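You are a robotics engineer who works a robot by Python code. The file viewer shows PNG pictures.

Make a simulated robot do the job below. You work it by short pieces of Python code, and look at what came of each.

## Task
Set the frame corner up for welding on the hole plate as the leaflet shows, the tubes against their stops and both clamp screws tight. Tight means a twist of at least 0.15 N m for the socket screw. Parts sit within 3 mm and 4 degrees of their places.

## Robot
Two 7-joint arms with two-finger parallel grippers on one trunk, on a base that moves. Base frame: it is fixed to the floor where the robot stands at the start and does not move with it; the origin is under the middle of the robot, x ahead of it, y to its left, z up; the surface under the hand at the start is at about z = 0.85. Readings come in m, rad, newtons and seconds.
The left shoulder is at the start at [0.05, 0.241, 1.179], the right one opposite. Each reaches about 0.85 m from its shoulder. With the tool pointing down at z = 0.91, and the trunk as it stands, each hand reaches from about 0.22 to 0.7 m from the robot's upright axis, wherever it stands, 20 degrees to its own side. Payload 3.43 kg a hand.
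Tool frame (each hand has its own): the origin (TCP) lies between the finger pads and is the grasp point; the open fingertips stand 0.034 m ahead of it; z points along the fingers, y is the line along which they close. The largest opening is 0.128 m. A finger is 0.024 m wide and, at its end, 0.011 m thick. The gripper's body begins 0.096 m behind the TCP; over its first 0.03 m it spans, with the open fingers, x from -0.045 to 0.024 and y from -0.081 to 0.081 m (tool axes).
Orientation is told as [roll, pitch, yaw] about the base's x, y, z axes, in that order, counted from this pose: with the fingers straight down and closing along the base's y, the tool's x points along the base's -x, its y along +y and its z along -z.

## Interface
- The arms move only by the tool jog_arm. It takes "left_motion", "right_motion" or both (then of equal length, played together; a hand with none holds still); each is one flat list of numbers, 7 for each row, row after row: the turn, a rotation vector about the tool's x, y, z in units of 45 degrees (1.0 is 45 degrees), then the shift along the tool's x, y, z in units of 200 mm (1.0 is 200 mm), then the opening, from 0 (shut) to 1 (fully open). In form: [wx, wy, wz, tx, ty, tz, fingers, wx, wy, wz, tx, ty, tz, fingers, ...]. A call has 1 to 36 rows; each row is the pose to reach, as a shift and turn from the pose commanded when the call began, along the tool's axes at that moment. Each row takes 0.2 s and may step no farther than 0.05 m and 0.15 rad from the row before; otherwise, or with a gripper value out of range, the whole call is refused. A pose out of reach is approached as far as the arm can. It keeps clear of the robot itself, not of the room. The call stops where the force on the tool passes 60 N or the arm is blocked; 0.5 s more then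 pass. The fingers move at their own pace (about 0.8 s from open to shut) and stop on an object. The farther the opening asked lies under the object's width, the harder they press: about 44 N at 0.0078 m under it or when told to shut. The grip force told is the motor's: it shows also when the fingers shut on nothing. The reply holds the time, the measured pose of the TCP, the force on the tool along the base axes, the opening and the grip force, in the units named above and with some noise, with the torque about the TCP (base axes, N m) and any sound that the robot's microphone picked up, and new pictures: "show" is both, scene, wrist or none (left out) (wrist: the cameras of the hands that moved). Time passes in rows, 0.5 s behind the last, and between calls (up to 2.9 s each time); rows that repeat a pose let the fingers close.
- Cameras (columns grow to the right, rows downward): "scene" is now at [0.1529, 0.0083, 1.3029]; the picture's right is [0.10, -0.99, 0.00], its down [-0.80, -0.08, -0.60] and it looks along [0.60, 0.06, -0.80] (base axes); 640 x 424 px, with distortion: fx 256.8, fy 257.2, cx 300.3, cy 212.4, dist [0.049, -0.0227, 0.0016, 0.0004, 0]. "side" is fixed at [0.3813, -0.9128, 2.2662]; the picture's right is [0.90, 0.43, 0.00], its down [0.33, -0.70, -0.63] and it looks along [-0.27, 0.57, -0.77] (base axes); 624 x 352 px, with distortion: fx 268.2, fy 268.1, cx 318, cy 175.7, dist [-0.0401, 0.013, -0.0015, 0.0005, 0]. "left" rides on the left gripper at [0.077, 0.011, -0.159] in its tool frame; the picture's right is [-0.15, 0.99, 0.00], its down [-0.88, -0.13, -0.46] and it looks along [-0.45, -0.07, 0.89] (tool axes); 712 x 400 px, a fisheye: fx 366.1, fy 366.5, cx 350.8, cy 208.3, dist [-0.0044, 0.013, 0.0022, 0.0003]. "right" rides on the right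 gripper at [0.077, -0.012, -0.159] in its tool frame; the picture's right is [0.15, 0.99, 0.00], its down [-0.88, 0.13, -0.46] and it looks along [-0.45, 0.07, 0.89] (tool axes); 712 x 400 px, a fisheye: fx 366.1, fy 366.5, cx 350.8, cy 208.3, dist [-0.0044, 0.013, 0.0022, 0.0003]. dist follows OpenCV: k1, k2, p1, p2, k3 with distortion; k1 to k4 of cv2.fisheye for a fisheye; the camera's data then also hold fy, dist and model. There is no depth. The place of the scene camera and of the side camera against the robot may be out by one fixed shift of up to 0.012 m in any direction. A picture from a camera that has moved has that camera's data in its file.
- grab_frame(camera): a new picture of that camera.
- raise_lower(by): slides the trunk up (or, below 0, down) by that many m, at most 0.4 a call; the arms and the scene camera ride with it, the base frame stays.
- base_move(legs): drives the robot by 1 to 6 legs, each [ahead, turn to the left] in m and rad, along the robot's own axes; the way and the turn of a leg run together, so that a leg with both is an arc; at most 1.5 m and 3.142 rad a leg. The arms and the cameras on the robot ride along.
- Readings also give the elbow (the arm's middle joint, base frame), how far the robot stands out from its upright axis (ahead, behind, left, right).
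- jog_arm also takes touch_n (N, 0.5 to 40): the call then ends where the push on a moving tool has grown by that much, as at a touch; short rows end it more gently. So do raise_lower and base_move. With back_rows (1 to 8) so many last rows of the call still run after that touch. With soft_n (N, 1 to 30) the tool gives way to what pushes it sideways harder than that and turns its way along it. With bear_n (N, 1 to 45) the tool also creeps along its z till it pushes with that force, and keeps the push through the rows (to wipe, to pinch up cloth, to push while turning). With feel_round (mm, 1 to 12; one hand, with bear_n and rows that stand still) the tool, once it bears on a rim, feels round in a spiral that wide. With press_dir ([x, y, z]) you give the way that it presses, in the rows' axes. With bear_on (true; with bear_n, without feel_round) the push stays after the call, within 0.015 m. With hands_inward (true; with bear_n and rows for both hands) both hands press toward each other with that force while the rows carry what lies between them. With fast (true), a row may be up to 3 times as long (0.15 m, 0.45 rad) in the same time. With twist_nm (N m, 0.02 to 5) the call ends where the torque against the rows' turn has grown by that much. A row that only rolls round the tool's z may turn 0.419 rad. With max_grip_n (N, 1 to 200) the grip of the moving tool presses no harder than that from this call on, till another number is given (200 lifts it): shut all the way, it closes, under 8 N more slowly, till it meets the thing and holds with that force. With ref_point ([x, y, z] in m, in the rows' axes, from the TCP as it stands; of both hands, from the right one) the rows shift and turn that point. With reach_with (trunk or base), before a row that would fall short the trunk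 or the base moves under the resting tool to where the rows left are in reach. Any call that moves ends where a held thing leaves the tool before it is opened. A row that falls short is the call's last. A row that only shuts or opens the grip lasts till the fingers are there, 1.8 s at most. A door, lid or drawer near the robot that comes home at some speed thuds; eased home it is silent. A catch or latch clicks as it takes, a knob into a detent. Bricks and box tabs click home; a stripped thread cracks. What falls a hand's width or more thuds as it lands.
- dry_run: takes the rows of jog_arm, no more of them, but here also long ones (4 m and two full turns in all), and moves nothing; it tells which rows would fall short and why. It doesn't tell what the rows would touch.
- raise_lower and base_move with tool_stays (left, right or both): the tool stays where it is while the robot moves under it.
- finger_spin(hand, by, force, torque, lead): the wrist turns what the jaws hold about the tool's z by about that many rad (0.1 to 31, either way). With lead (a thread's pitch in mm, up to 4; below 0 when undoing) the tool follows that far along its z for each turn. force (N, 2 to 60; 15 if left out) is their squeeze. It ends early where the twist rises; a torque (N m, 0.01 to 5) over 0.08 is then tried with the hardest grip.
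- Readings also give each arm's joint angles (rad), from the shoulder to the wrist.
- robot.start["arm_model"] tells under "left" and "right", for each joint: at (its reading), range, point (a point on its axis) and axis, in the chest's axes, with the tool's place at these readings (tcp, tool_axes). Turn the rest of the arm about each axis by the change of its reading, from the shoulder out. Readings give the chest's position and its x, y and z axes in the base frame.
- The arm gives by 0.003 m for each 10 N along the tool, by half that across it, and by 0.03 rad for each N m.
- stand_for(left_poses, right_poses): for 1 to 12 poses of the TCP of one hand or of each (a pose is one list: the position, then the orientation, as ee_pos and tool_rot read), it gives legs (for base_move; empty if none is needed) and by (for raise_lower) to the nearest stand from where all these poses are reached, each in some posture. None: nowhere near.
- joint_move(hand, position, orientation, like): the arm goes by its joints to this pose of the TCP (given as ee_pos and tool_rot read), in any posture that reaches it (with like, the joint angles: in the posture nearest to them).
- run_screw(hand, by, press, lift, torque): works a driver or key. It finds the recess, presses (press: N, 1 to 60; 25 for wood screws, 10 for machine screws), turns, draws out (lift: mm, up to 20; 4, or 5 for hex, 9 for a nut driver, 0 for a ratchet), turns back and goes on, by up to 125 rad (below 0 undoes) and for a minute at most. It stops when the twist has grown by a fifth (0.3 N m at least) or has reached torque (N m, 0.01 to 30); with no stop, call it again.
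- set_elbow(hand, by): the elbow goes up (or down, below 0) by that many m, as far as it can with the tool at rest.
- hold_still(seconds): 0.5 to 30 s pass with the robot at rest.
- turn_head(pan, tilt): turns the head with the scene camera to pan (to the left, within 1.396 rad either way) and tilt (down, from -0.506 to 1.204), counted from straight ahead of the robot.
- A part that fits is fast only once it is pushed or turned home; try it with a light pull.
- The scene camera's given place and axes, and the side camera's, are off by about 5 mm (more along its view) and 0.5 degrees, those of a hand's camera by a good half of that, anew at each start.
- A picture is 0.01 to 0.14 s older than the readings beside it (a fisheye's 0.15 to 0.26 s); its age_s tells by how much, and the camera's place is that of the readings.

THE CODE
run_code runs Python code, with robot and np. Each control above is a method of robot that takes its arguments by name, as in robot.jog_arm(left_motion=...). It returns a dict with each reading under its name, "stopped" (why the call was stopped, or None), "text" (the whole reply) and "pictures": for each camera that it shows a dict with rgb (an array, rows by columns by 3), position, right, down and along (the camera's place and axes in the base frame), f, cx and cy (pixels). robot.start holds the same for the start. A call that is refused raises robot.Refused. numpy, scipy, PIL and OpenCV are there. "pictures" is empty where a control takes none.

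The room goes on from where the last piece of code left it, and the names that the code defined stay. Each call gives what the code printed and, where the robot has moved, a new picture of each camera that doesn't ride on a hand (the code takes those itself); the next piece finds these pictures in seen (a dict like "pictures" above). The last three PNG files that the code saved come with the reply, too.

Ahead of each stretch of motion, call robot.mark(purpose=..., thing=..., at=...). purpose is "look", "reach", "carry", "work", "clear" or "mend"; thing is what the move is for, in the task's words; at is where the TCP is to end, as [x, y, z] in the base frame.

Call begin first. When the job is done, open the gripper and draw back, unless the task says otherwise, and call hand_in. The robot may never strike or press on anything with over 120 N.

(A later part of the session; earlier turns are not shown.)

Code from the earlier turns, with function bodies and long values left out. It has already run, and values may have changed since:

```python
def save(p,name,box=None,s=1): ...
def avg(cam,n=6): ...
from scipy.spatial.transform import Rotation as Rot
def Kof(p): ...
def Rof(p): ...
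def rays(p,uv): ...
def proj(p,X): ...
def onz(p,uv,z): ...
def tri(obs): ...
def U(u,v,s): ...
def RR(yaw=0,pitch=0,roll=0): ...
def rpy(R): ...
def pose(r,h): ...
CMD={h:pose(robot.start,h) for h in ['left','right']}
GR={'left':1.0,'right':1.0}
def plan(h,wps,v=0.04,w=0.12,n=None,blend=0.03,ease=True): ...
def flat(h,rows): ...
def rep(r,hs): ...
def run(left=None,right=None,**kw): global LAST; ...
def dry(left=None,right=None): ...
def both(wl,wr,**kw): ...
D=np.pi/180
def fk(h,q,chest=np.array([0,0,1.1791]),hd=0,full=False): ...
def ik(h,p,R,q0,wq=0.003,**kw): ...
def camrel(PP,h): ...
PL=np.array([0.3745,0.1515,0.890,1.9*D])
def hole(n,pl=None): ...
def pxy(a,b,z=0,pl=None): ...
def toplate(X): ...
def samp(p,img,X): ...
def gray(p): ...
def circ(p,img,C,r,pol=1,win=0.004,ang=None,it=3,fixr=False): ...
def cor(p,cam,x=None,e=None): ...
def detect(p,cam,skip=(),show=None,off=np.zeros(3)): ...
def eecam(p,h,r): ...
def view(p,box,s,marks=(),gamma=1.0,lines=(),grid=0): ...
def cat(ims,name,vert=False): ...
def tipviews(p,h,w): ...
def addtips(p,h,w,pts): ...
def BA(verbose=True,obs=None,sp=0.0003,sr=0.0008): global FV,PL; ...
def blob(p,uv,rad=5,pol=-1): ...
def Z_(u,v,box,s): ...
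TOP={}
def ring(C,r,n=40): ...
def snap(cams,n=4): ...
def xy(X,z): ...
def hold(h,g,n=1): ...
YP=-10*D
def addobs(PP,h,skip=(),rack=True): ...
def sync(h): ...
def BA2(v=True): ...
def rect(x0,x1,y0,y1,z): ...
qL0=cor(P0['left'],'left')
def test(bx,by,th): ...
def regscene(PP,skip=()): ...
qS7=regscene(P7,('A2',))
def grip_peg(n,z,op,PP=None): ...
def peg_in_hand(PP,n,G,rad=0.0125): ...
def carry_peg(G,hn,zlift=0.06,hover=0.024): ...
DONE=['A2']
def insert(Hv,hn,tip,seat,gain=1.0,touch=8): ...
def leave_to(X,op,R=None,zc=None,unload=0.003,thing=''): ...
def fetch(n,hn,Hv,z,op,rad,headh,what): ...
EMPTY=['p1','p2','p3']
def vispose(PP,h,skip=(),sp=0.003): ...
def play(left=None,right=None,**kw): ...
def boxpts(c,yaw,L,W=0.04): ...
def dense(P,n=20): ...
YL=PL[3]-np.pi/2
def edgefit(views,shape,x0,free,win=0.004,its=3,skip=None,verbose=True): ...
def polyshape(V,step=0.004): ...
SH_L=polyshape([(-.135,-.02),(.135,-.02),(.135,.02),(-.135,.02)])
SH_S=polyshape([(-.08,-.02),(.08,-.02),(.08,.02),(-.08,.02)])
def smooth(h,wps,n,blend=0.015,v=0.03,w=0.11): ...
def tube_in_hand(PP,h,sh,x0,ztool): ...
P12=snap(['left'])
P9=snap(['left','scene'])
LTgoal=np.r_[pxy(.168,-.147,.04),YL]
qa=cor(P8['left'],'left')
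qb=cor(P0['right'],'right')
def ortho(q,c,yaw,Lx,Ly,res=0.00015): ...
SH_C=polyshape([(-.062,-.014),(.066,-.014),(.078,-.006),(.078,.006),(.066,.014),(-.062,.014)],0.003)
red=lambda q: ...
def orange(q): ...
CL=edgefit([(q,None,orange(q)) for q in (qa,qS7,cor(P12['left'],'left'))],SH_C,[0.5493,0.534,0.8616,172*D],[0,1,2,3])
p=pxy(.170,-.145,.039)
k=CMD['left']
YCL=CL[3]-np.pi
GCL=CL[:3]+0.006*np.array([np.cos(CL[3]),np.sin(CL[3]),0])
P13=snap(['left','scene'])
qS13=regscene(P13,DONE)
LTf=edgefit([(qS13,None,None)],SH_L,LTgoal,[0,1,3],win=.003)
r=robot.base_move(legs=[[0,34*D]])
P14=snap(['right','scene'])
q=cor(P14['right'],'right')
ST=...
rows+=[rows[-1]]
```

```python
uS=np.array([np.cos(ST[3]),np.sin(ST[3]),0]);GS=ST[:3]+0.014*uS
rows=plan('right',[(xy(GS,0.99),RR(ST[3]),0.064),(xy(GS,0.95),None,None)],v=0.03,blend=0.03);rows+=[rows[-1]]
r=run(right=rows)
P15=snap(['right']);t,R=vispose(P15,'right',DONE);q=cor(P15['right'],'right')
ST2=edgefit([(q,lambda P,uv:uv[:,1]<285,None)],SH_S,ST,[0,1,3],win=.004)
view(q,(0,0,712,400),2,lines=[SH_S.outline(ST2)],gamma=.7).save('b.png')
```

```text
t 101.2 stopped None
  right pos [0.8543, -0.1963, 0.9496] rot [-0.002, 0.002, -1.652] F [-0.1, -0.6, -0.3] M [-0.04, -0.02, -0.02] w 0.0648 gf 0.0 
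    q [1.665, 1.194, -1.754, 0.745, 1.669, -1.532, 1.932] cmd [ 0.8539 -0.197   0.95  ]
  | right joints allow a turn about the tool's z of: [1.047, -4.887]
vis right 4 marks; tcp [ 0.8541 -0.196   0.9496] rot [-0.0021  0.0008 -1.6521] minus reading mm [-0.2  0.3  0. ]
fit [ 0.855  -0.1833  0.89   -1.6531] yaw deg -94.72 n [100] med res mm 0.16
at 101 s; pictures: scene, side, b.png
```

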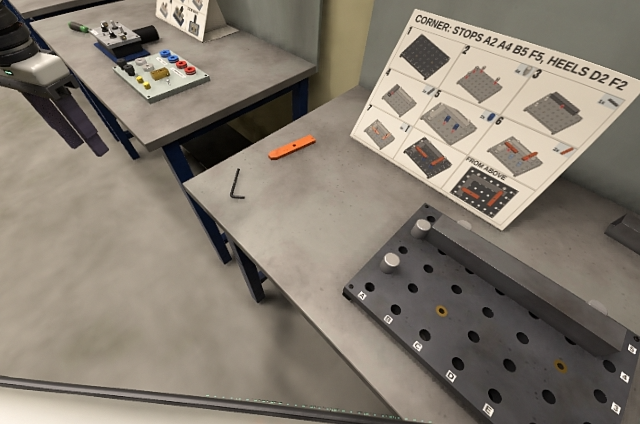

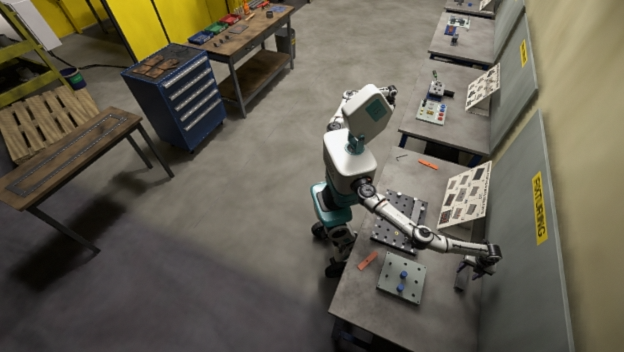

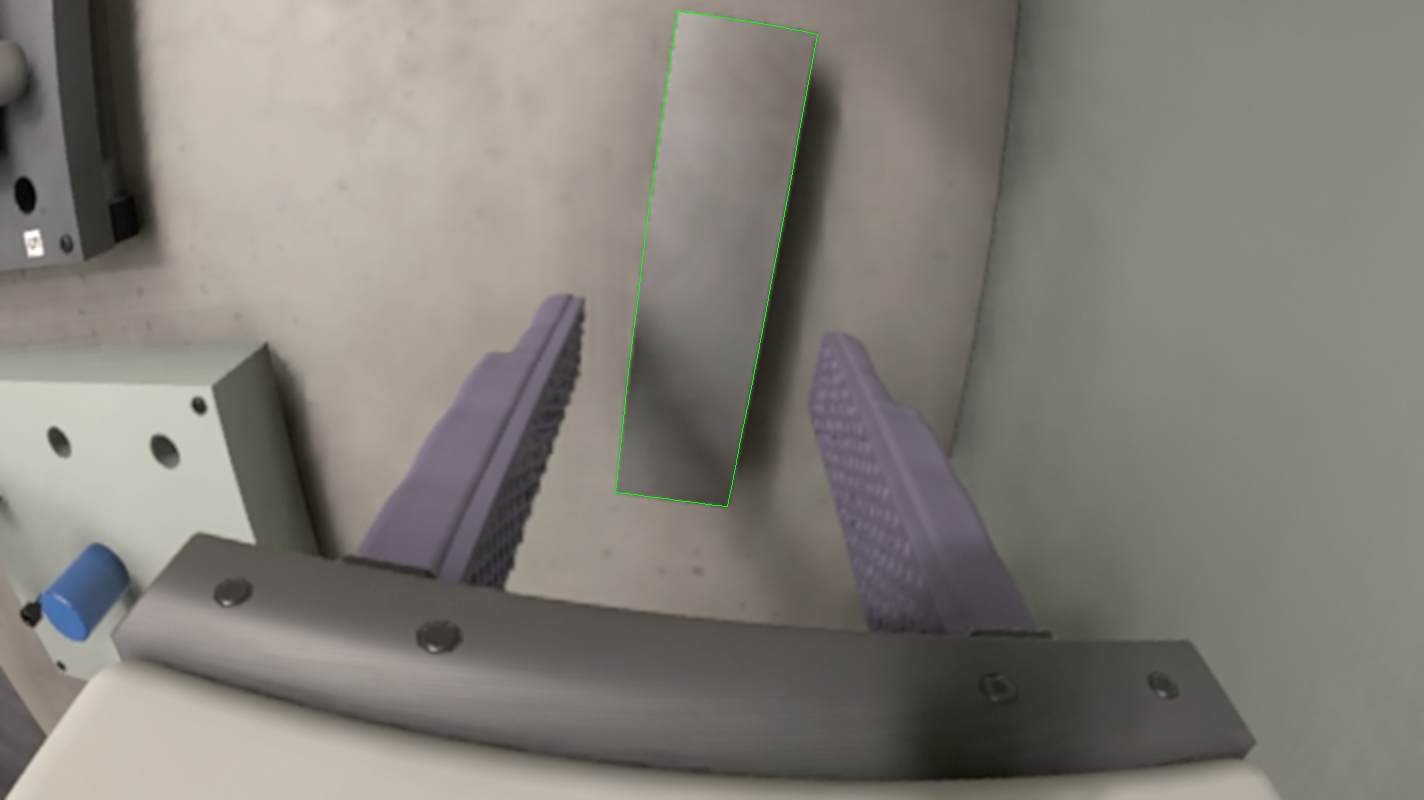

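```python
ST=ST2;uS=np.array([np.cos(ST[3]),np.sin(ST[3]),0]);GS=ST[:3]+0.014*uS
CMD['right']=P15['vis_right']
rows=plan('right',[(xy(GS,0.8915),RR(ST[3]),0.064)],v=0.022);rows+=[(rows[-1][0],rows[-1][1],0.0)]
r=run(right=rows)
GSv=snap(['right']);tg,Rg=vispose(GSv,'right',DONE);oS=Rg.T@(ST[:3]-tg);print('tube centre in tool',oS*1e3)
assert not r['stopped'] and abs(r['right_width']-0.04)<0.002
robot.mark(purpose='carry',thing='short tube',at=list(pxy(0.082,-0.032,0.041)))
p=CMD['right'][0]
r=run(right=smooth('right',[(p+[0,0,0.02],None,0),(p+[-0.01,0,0.05],None,0)],7))
P16=snap(['right']);t,R=vispose(P16,'right',DONE)
tube_in_hand(GSv,'right',SH_S,-oS[0],0);tube_in_hand(P16,'right',SH_S,-oS[0],0)
view(cor(P16['right'],'right'),(0,0,712,400),2,lines=[SH_S.outline(np.r_[t+R@oS,rpy(R)[2]])],gamma=.7).save('b.png')
```

```text
t 103.3 stopped None
  right pos [0.8538, -0.1969, 0.8905] rot [-0.002, 0.003, -1.654] F [-1.0, -0.4, 0.0] M [0.06, -0.05, -0.13] w 0.0396 gf 44.5 
    q [1.524, 1.169, -1.789, 0.709, 1.763, -1.389, 1.913] cmd [ 0.8539 -0.1973  0.8915]
  | right joints allow a turn about the tool's z of: [1.047, -4.887]
vis right 1 marks; tcp [ 0.8526 -0.1953  0.8907] rot [-0.0021  0.003  -1.6541] minus reading mm [-1.2  1.6  0.2]
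tube centre in tool [12.1152  1.4179  0.7718]
t 105.2 stopped None
  right pos [0.8435, -0.1977, 0.9414] rot [-0.004, 0.001, -1.652] F [0.3, 0.3, -5.6] M [-0.07, -0.02, 0.03] w 0.0396 gf 44.2 
    q [1.656, 1.246, -1.758, 0.846, 1.663, -1.511, 1.983] cmd [ 0.8439 -0.1973  0.9415]
  | right joints allow a turn about the tool's z of: [0.873, -4.887]
vis right 4 marks; tcp [ 0.8441 -0.1979  0.9408] rot [-0.004  -0.0014 -1.6523] minus reading mm [ 0.6 -0.2 -0.6]
fit [-0.0121  0.0001 -0.0006  0.0051] yaw deg 0.29 n [32] med res mm 0.07
fit [-0.0121 -0.0004  0.0005 -0.0028] yaw deg -0.16 n [32] med res mm 0.11
at 105 s; pictures: scene, side, b.png
```

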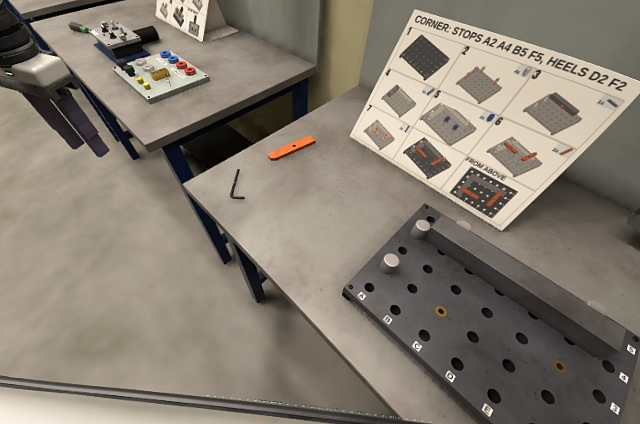

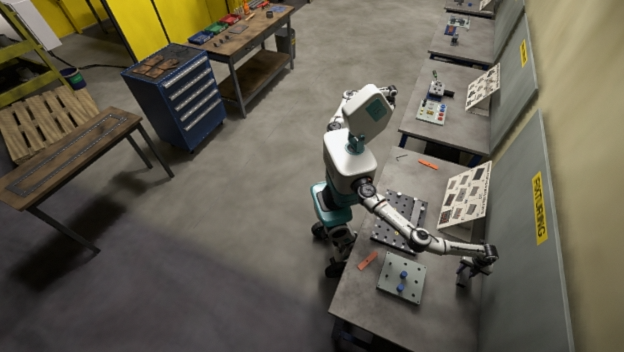

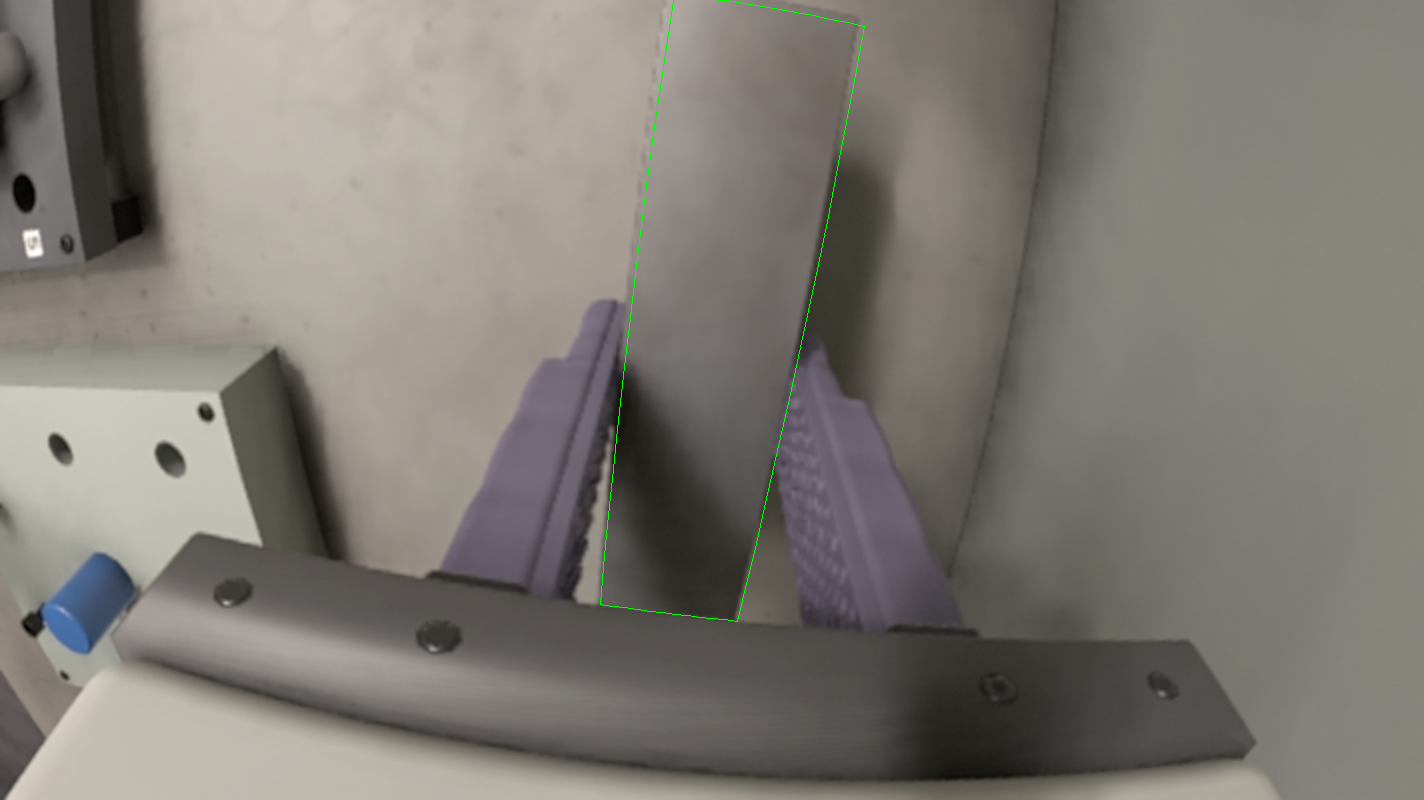

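```python
YS=PL[3];CMD['right']=P16['vis_right'];p=CMD['right'][0]
Hh=pxy(0.0815-0.006,-0.032-0.008,0.0405+0.010)
mid=lambda f,z:xy(p*(1-f)+Hh*f,z)
rows=smooth('right',[(mid(.12,0.99),RR(ST[3]*.92+.08*YS),0),(mid(.3,1.003),RR(ST[3]*.75+.25*YS),0),(xy(Hh,0.998),RR(YS),0)],24,blend=0.03)
k=CMD['right'];CMD['right']=rows[-1][:2];rows+=smooth('right',[(Hh,None,0)],7);CMD['right']=k;rows+=[rows[-1]]
for a,b in zip(rows,rows[1:]): assert np.linalg.norm(a[0]-b[0])<.05 and Rot.from_matrix(a[1].T@b[1]).magnitude()<.15
print([(round(x[0][0],2),round(x[0][2],3)) for x in rows[:10]])
dry(right=rows)
```

```text
[(np.float64(0.84), np.float64(0.942)), (np.float64(0.84), np.float64(0.945)), (np.float64(0.83), np.float64(0.951)), (np.float64(0.83), np.float64(0.961)), (np.float64(0.81), np.float64(0.974)), (np.float64(0.79), np.float64(0.987)), (np.float64(0.77), np.float64(0.994)), (np.float64(0.75), np.float64(0.999)), (np.float64(0.73), np.float64(1.002)), (np.float64(0.7), np.float64(1.003))]
dry: every row is in reach
at 105 s; pictures: scene, side
```

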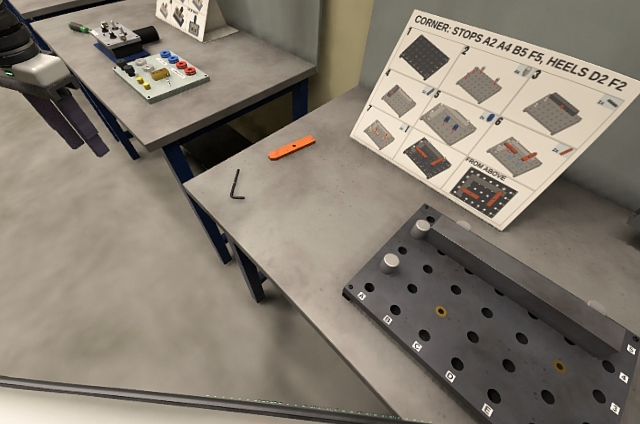

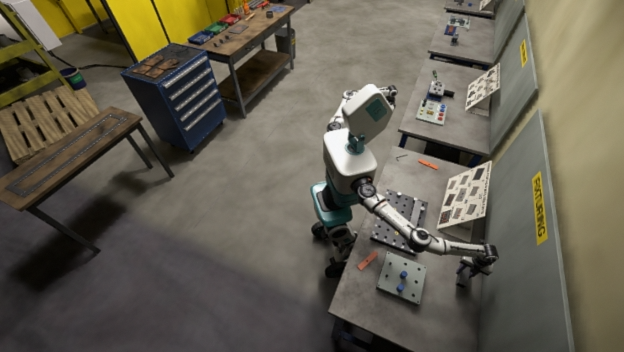

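```python
r=run(right=rows)
P17=snap(['right','scene']);t,R=vispose(P17,'right',DONE);qS17=regscene(P17,DONE);print(toplate(t),rpy(R)[2]-YS)
q=cor(P17['right'],'right')
x=edgefit([(q,lambda P,uv:uv[:,1]<150,None)],SH_S,np.r_[t+R@[.0135,0,0],rpy(R)[2]],[0,1,3],win=.003);print('tube',toplate(x[:3]),(x[3]-YS)/D,'in tool',R.T@(x[:3]-t))
view(q,(0,0,712,400),2,lines=[SH_S.outline(x)],gamma=.7).save('a.png')
view(qS17,(330,180,530,330),7,lines=[SH_S.outline(x)],gamma=.7).save('b.png')
```

```text
t 111.6 stopped None
  right pos [0.4525, 0.1126, 0.9414] rot [0.003, -0.001, 0.021] F [-0.2, 0.5, -4.8] M [-0.01, -0.07, -0.05] w 0.0396 gf 44.0 
    q [1.682, 0.85, -1.738, 2.217, 1.576, -1.459, 2.075] cmd [0.4496 0.1088 0.9421]
  | right joints allow a turn about the tool's z of: [0.873, -5.061]
vis right 14 marks; tcp [0.4509 0.1106 0.9424] rot [ 0.0043 -0.0009  0.0215] minus reading mm [-1.6 -2.   1. ]
scene 12 [-5.  -0.2 -0.7 -0.6 -1.4 -1.1]
[ 0.0768 -0.0382  0.0508] -0.004109118024253504
fit [0.4374 0.1104 0.9424 0.0256] yaw deg 1.47 n [34] med res mm 0.14
tube [ 0.0633 -0.0381  0.0508] 0.0016828629077324454 in tool [0.0135 0.0001 0.    ]
at 112 s; pictures: scene, side, a.png, b.png
```

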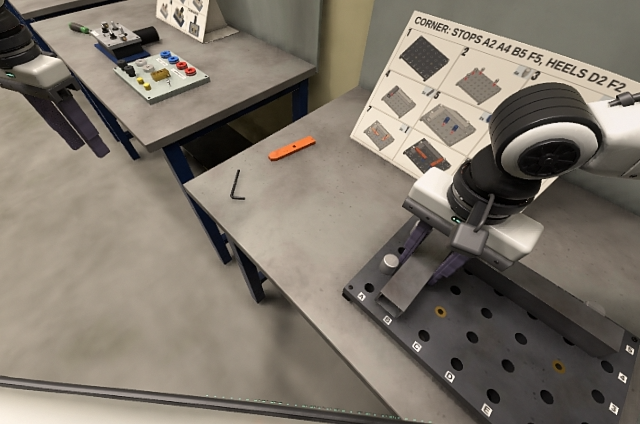

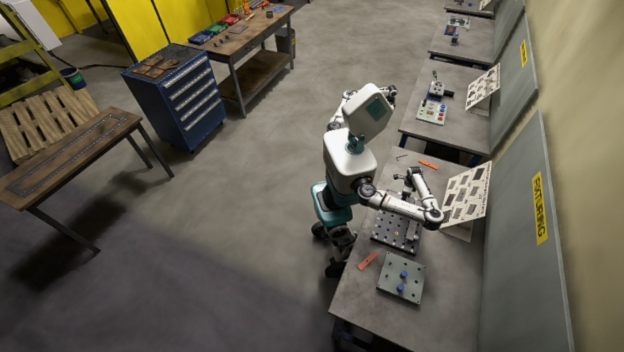

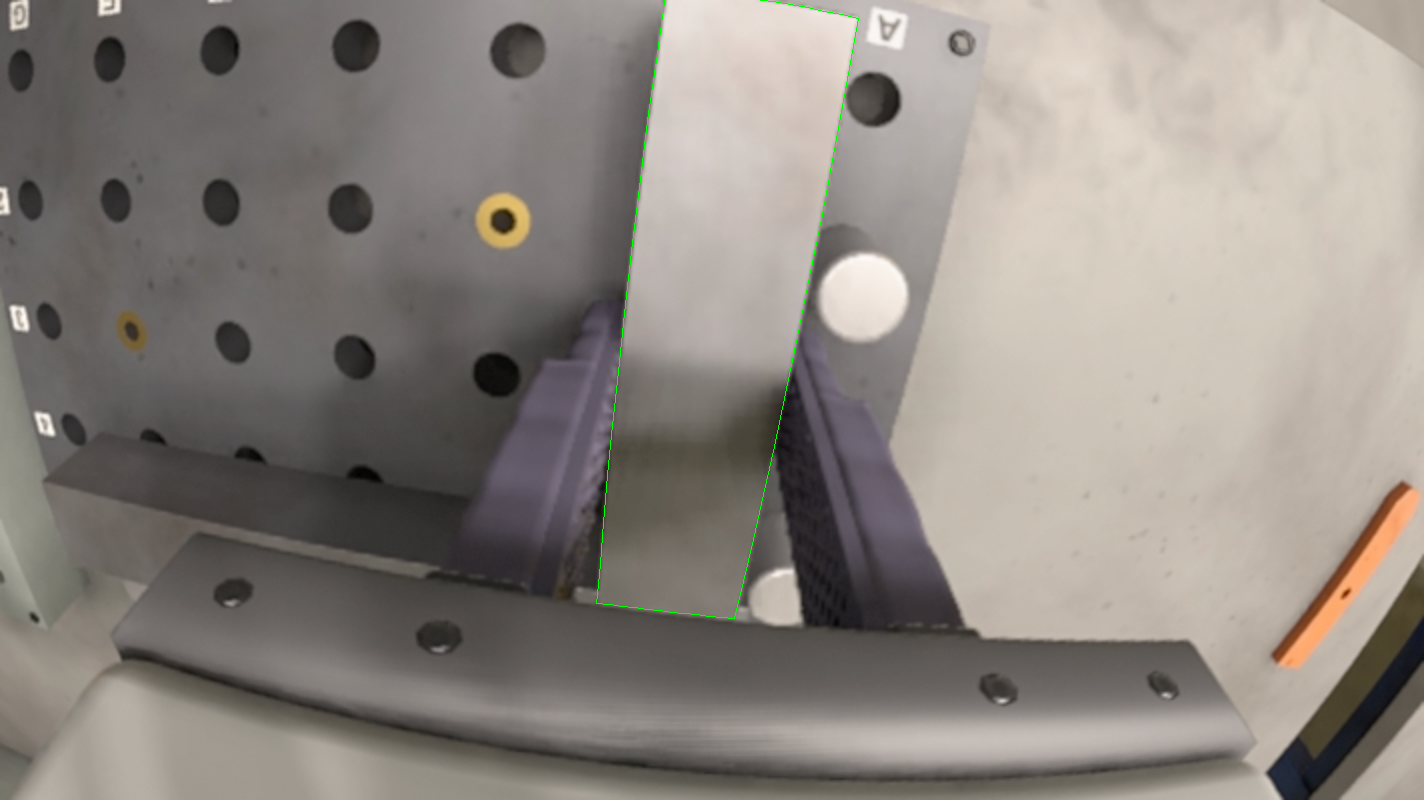

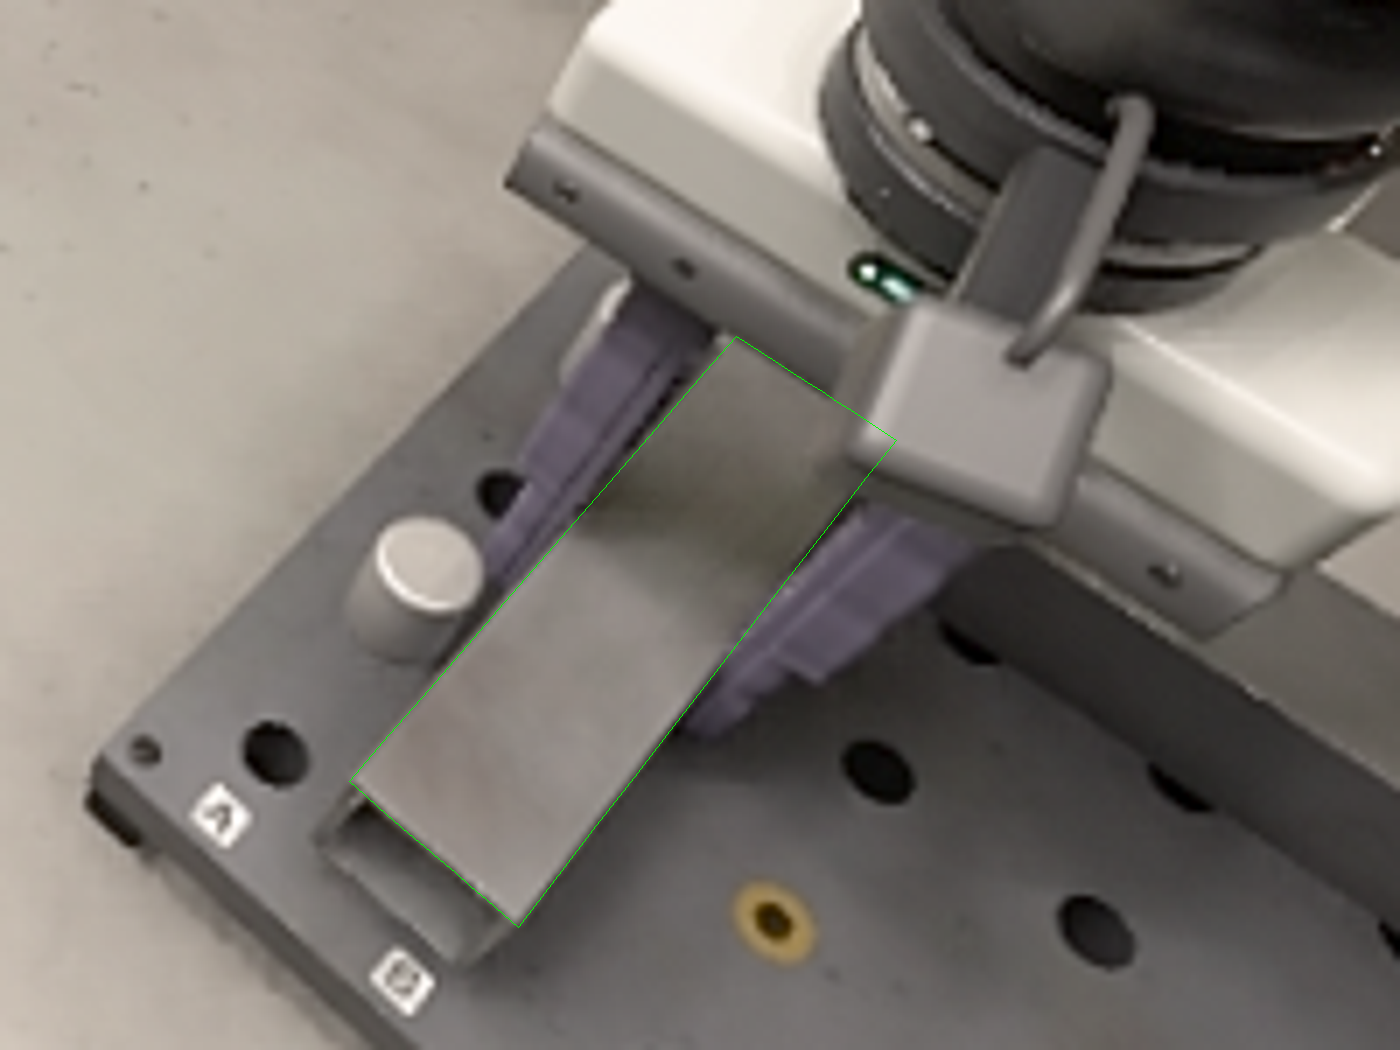

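```python
CMD['right']=P17['vis_right']
robot.mark(purpose='work',thing='short tube against its stops',at=list(pxy(0.0815,-0.032,0.0405)))
seq=[(.078,-.0368,.048),(.0795,-.0345,.0455),(.081,-.032,.0435),(.0828,-.030,.0425),(.0845,-.0287,.0415),(.085,-.0285,.040),(.085,-.0285,.0385),(.085,-.0285,.0375),(.085,-.0285,.0375),(.085,-.0285,.0375)]
r=run(right=[(pxy(*s),RR(YS),0) for s in seq])
P18=snap(['right','scene']);t,R=vispose(P18,'right',DONE);qS18=regscene(P18,DONE);print(toplate(t),rpy(R)[2]-YS)
q=cor(P18['right'],'right');STgoal=np.r_[pxy(.068,-.032,.04),YS]
x=edgefit([(q,lambda P,uv:uv[:,1]<150,None),(qS18,lambda P,uv:toplate(P)[:,0]<0.06,None)],SH_S,STgoal,[0,1,3],win=.003);print('tube',toplate(x[:3]),(x[3]-YS)/D)
view(q,(0,0,712,400),2,lines=[SH_S.outline(STgoal)],gamma=.7).save('a.png')
view(qS18,(330,180,530,330),7,lines=[SH_S.outline(STgoal)],gamma=.7).save('b.png')
```

```text
t 113.7 stopped None
  right pos [0.4558, 0.1179, 0.9299] rot [-0.013, 0.002, 0.025] F [-3.3, -7.9, 3.9] M [-0.16, -0.01, -0.03] w 0.0396 gf 44.2 
    q [1.655, 0.822, -1.751, 2.169, 1.56, -1.452, 2.053] cmd [0.4589 0.1205 0.9291]
  | right joints allow a turn about the tool's z of: [0.873, -5.061]
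vis right 9 marks; tcp [0.4559 0.1175 0.9309] rot [-0.01    0.0025  0.0245] minus reading mm [ 0.1 -0.4  1. ]
scene 12 [-4.7 -0.4 -0.6 -0.3 -0.8 -0.7]
[ 0.082  -0.0314  0.0393] -0.001100329938546231
fit [0.4418 0.1173 0.9316 0.0333] yaw deg 1.91 n [34, 46] med res mm 0.17
tube [ 0.0679 -0.0313  0.04  ] 0.43879739646810856
at 114 s; pictures: scene, side, a.png, b.png
```

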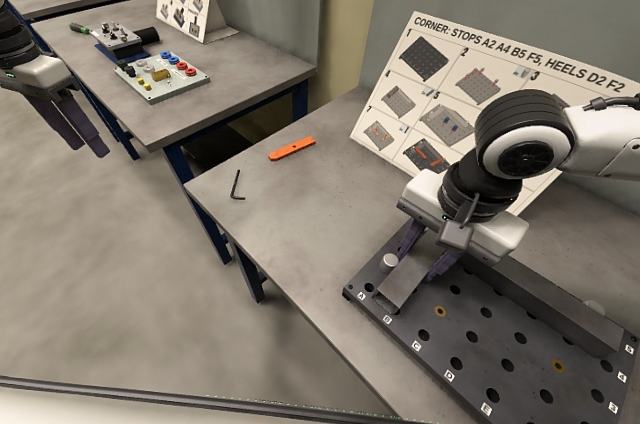

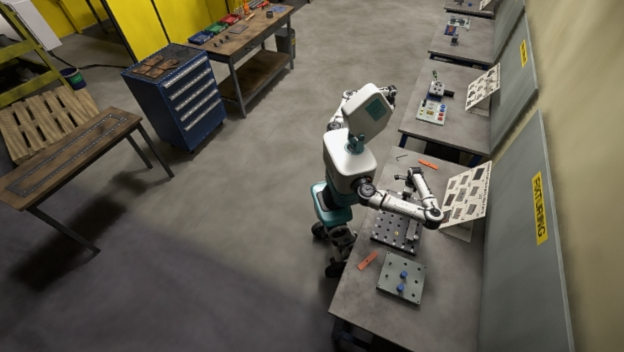

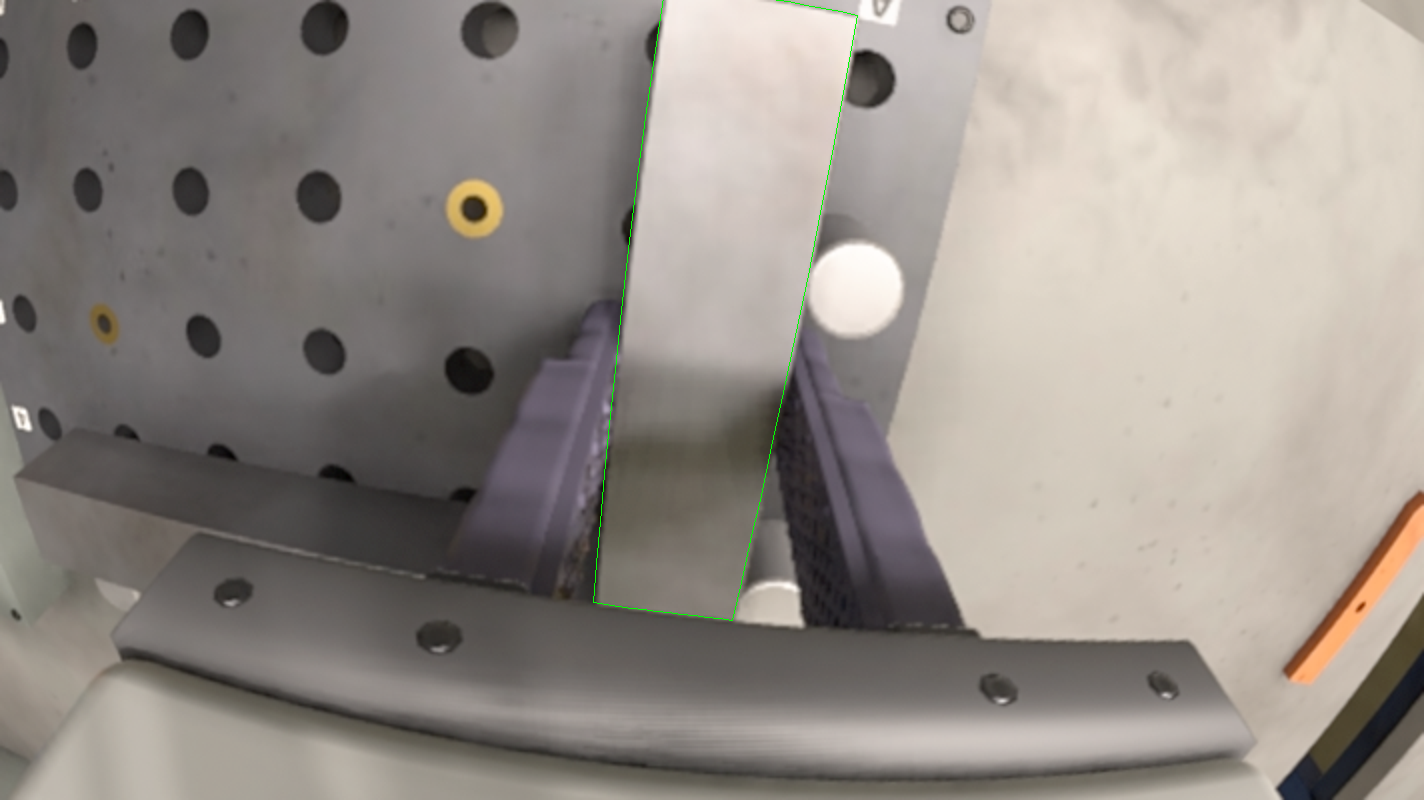

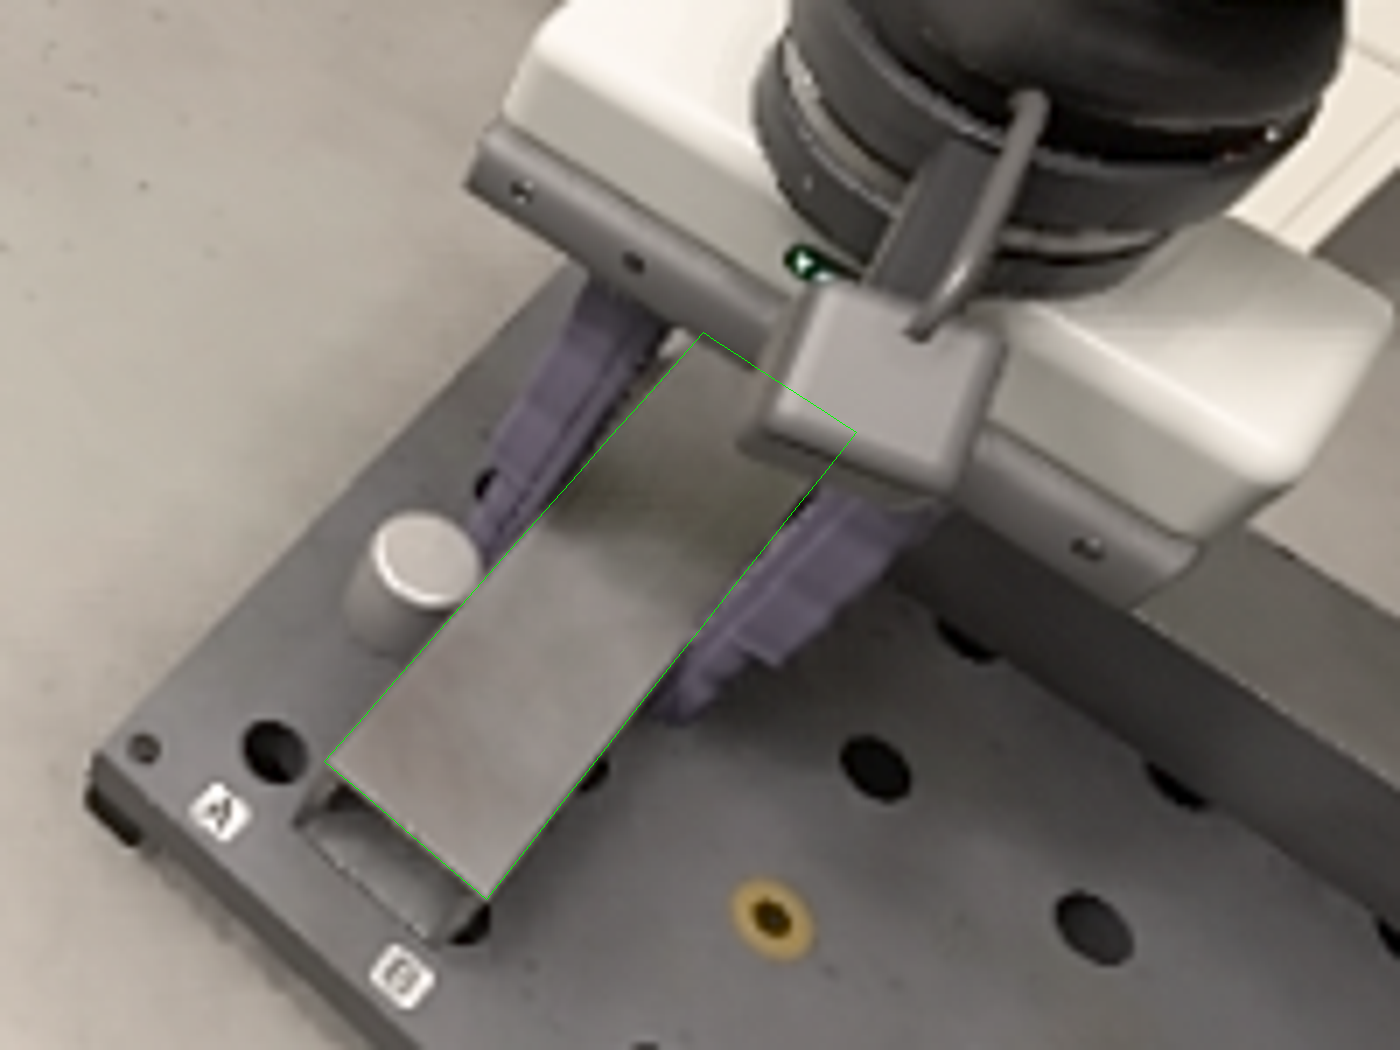

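```python
robot.mark(purpose='clear',thing='short tube',at=list(pxy(.083,-.04,.12)))
p=pxy(.0835,-.030,.039);rows=[(p,RR(YS),0),(p,RR(YS),0.058/.128)]
k=CMD['right'];CMD['right']=(p,RR(YS));GR['right']=0.058/.128
rows+=plan('right',[(xy(p,0.985),None,None),(xy(p,1.0),None,None),(xy(p+[0.04,-0.04,0],1.02),RR(YS+8*D),0.054)],v=0.035,blend=0.015);CMD['right']=k
r=run(right=rows)
P19=snap(['right']);vispose(P19,'right',DONE)
robot.mark(purpose='reach',thing='heel post',at=list(xy(TOP['h1'],0.942)))
r=robot.base_move(legs=[[-0.03,-40*D]]);LAST=r;print(r['robot x, y, heading'],r['chest position'],r['stopped']);sync('left');sync('right')
r=run(right=plan('right',[(xy(TOP['h1'],1.02),RR(YP),0.054),(xy(TOP['h1'],0.99),None,None)],blend=0.03))
Hv=snap(['right','scene','left']);vispose(Hv,'right',DONE);qS20=regscene(Hv,DONE)
x=edgefit([(qS20,None,None)],SH_S,STgoal,[0,1,3],win=.003);print('short',toplate(x[:3]),(x[3]-YS)/D)
x=edgefit([(qS20,None,None)],SH_L,LTgoal,[0,1,3],win=.003);print('long',toplate(x[:3]),(x[3]-YL)/D)
view(cor(P19['right'],'right'),(0,0,712,400),2,lines=[SH_S.outline(STgoal),SH_L.outline(LTgoal)],gamma=.8).save('a.png')
view(cor(Hv['right'],'right'),(0,0,712,400),2,lines=[ring(TOP[n],.015) for n in ('h1','h2')]).save('b.png')
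```

```text
t 116.1 stopped None
  right pos [0.4986, 0.0794, 1.0185] rot [-0.003, -0.005, 0.166] F [-0.3, -0.6, -0.2] M [0.04, 0.02, 0.0] w 0.055 gf 0.1 
    q [1.826, 1.014, -1.618, 2.168, 1.773, -1.639, 1.726] cmd [0.4974 0.079  1.02  ]
  | right joints allow a turn about the tool's z of: [1.222, -4.712]
vis right 9 marks; tcp [0.4971 0.0796 1.0202] rot [-0.0005 -0.0047  0.1612] minus reading mm [-1.5  0.2  1.7]
[0.0457, -0.0043, 0.039] [0.0479, -0.0055, 1.1883] None
t 120.8 stopped None
  right pos [0.5708, -0.3285, 0.9915] rot [-0.001, 0.003, -0.18] F [-0.1, -0.8, -0.1] M [0.0, 0.01, -0.01] w 0.055 gf 0.0 
    q [1.677, 0.953, -1.621, 1.508, 1.63, -1.614, 0.77] cmd [ 0.5697 -0.3285  0.99  ]
  | right joints allow a turn about the tool's z of: [2.269, -3.665]
vis right 8 marks; tcp [ 0.5704 -0.3288  0.9925] rot [-0.0004  0.0027 -0.1779] minus reading mm [-0.4 -0.3  1. ]
scene 13 [ 0.2  0.2 -0.9  0.1 -0.3 -1.2]
fit [0.4415 0.116  0.9316 0.0323] yaw deg 1.85 n [99] med res mm 0.31
short [ 0.0675 -0.0326  0.04  ] 0.38235892278113726
fit [ 0.5441  0.0037  0.9316 -1.5472] yaw deg -88.65 n [152] med res mm 0.57
long [ 0.1673 -0.1474  0.04  ] -0.1122512566818319
at 121 s; pictures: scene, side, a.png, b.png
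```

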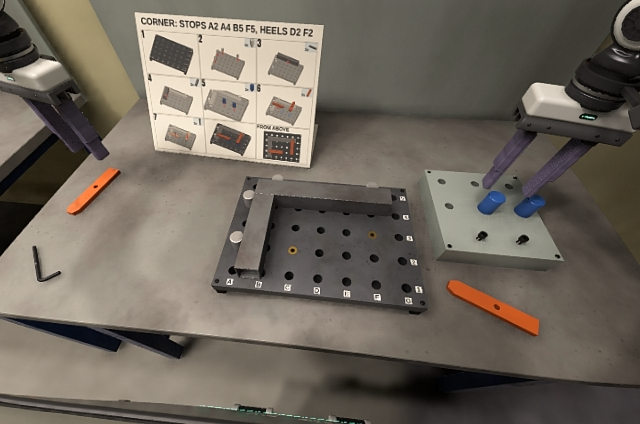

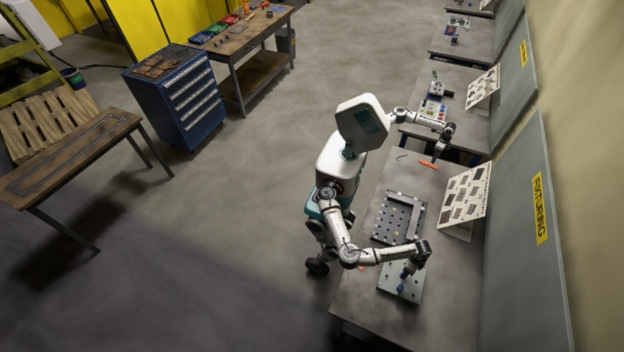

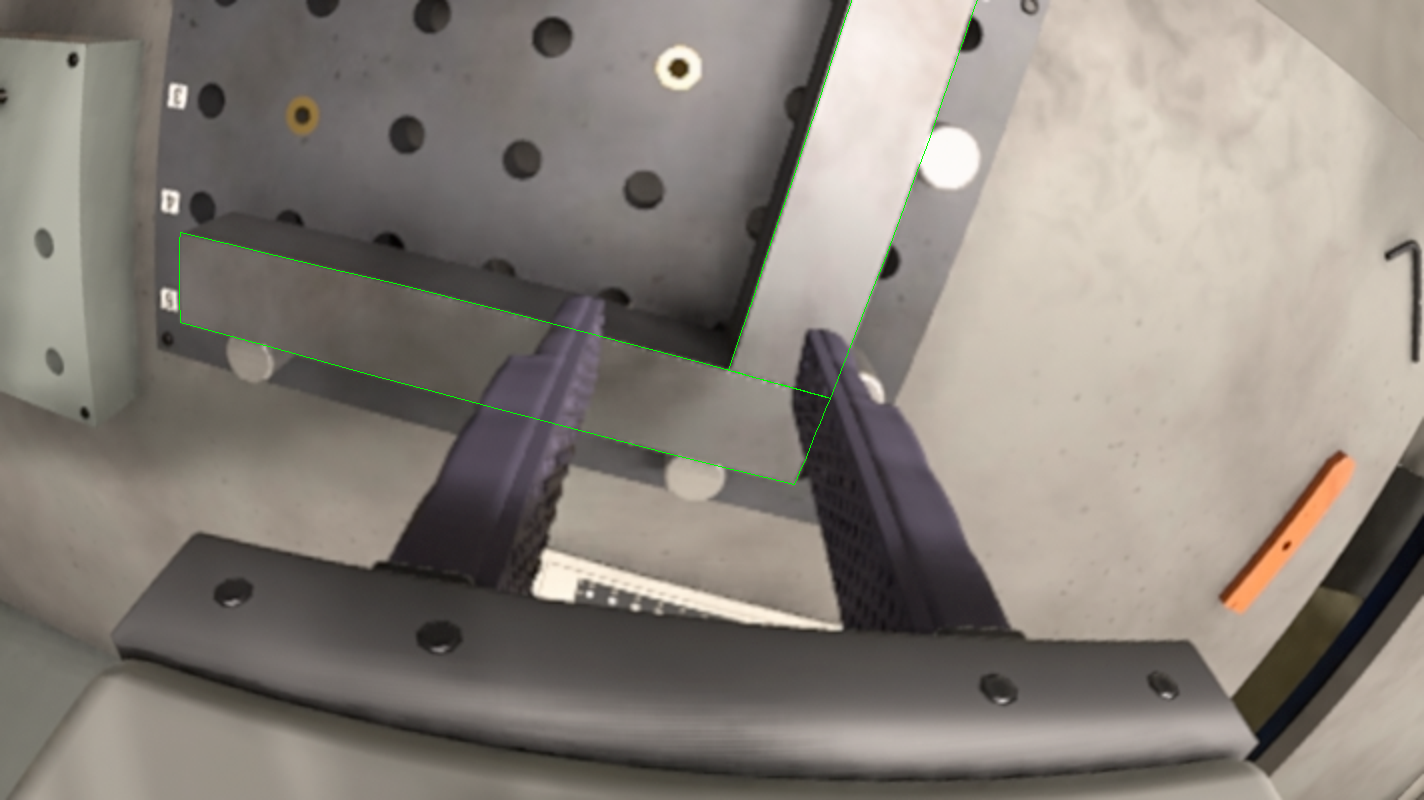

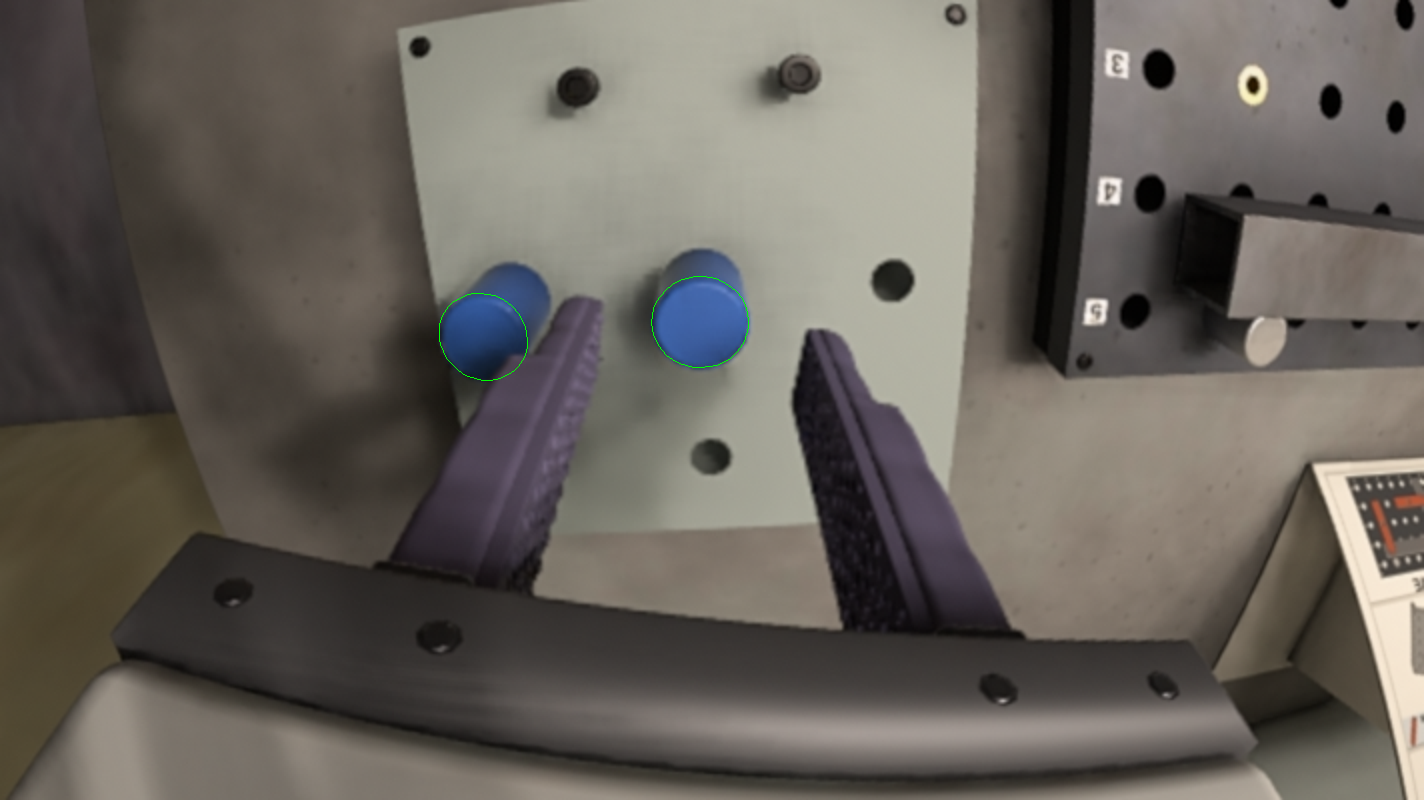

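```python
TOP['h1'][2]=TOP['h2'][2]=0.9368
DONE+=['B1','B2','B3','B4','C4','D4','E4','F4']
G,Hv,tip,seat=fetch('h1','D2',Hv,0.942,0.05,0.015,0.040,'heel post');EMPTY.append('h1')
```

```text
t 122.8 stopped None
  right pos [0.5696, -0.3288, 0.9395] rot [-0.001, -0.001, -0.172] F [-0.5, -0.2, 0.5] M [0.02, 0.03, 0.0] w 0.0288 gf 43.8 
    q [1.578, 0.96, -1.639, 1.52, 1.576, -1.51, 0.77] cmd [ 0.5697 -0.3285  0.942 ]
  | right joints allow a turn about the tool's z of: [2.094, -3.665]
vis right 7 marks; tcp [ 0.5695 -0.3287  0.9403] rot [ 0.0007 -0.0025 -0.1726] minus reading mm [-0.1  0.1  0.8]
peg in tool mm [ 0.2918 -0.4159  3.2715] (0.19847643024228806, 3.9397702547433493)
dry: every row is in reach
t 126.5 stopped None
  right pos [0.4244, -0.0023, 0.9587] rot [-0.001, -0.001, -0.172] F [0.9, 0.3, -2.3] M [-0.01, 0.0, 0.0] w 0.0288 gf 44.1 
    q [1.649, 0.284, -1.649, 1.848, 1.627, -1.497, 1.77] cmd [ 0.427  -0.0018  0.9606]
  | right joints allow a turn about the tool's z of: [1.222, -4.712]
vis right 9 marks; tcp [ 0.4244 -0.0021  0.9596] rot [ 0.0001 -0.0009 -0.1727] minus reading mm [-0.   0.2  0.9]
peg in tool mm [-0.4756 -0.2202  3.2729] (0.9321376015719505, 1.0023263770331354)
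tip - hole mm [-2.1095 -0.6733  4.6954]
at 127 s; pictures: scene, side, a.png
```

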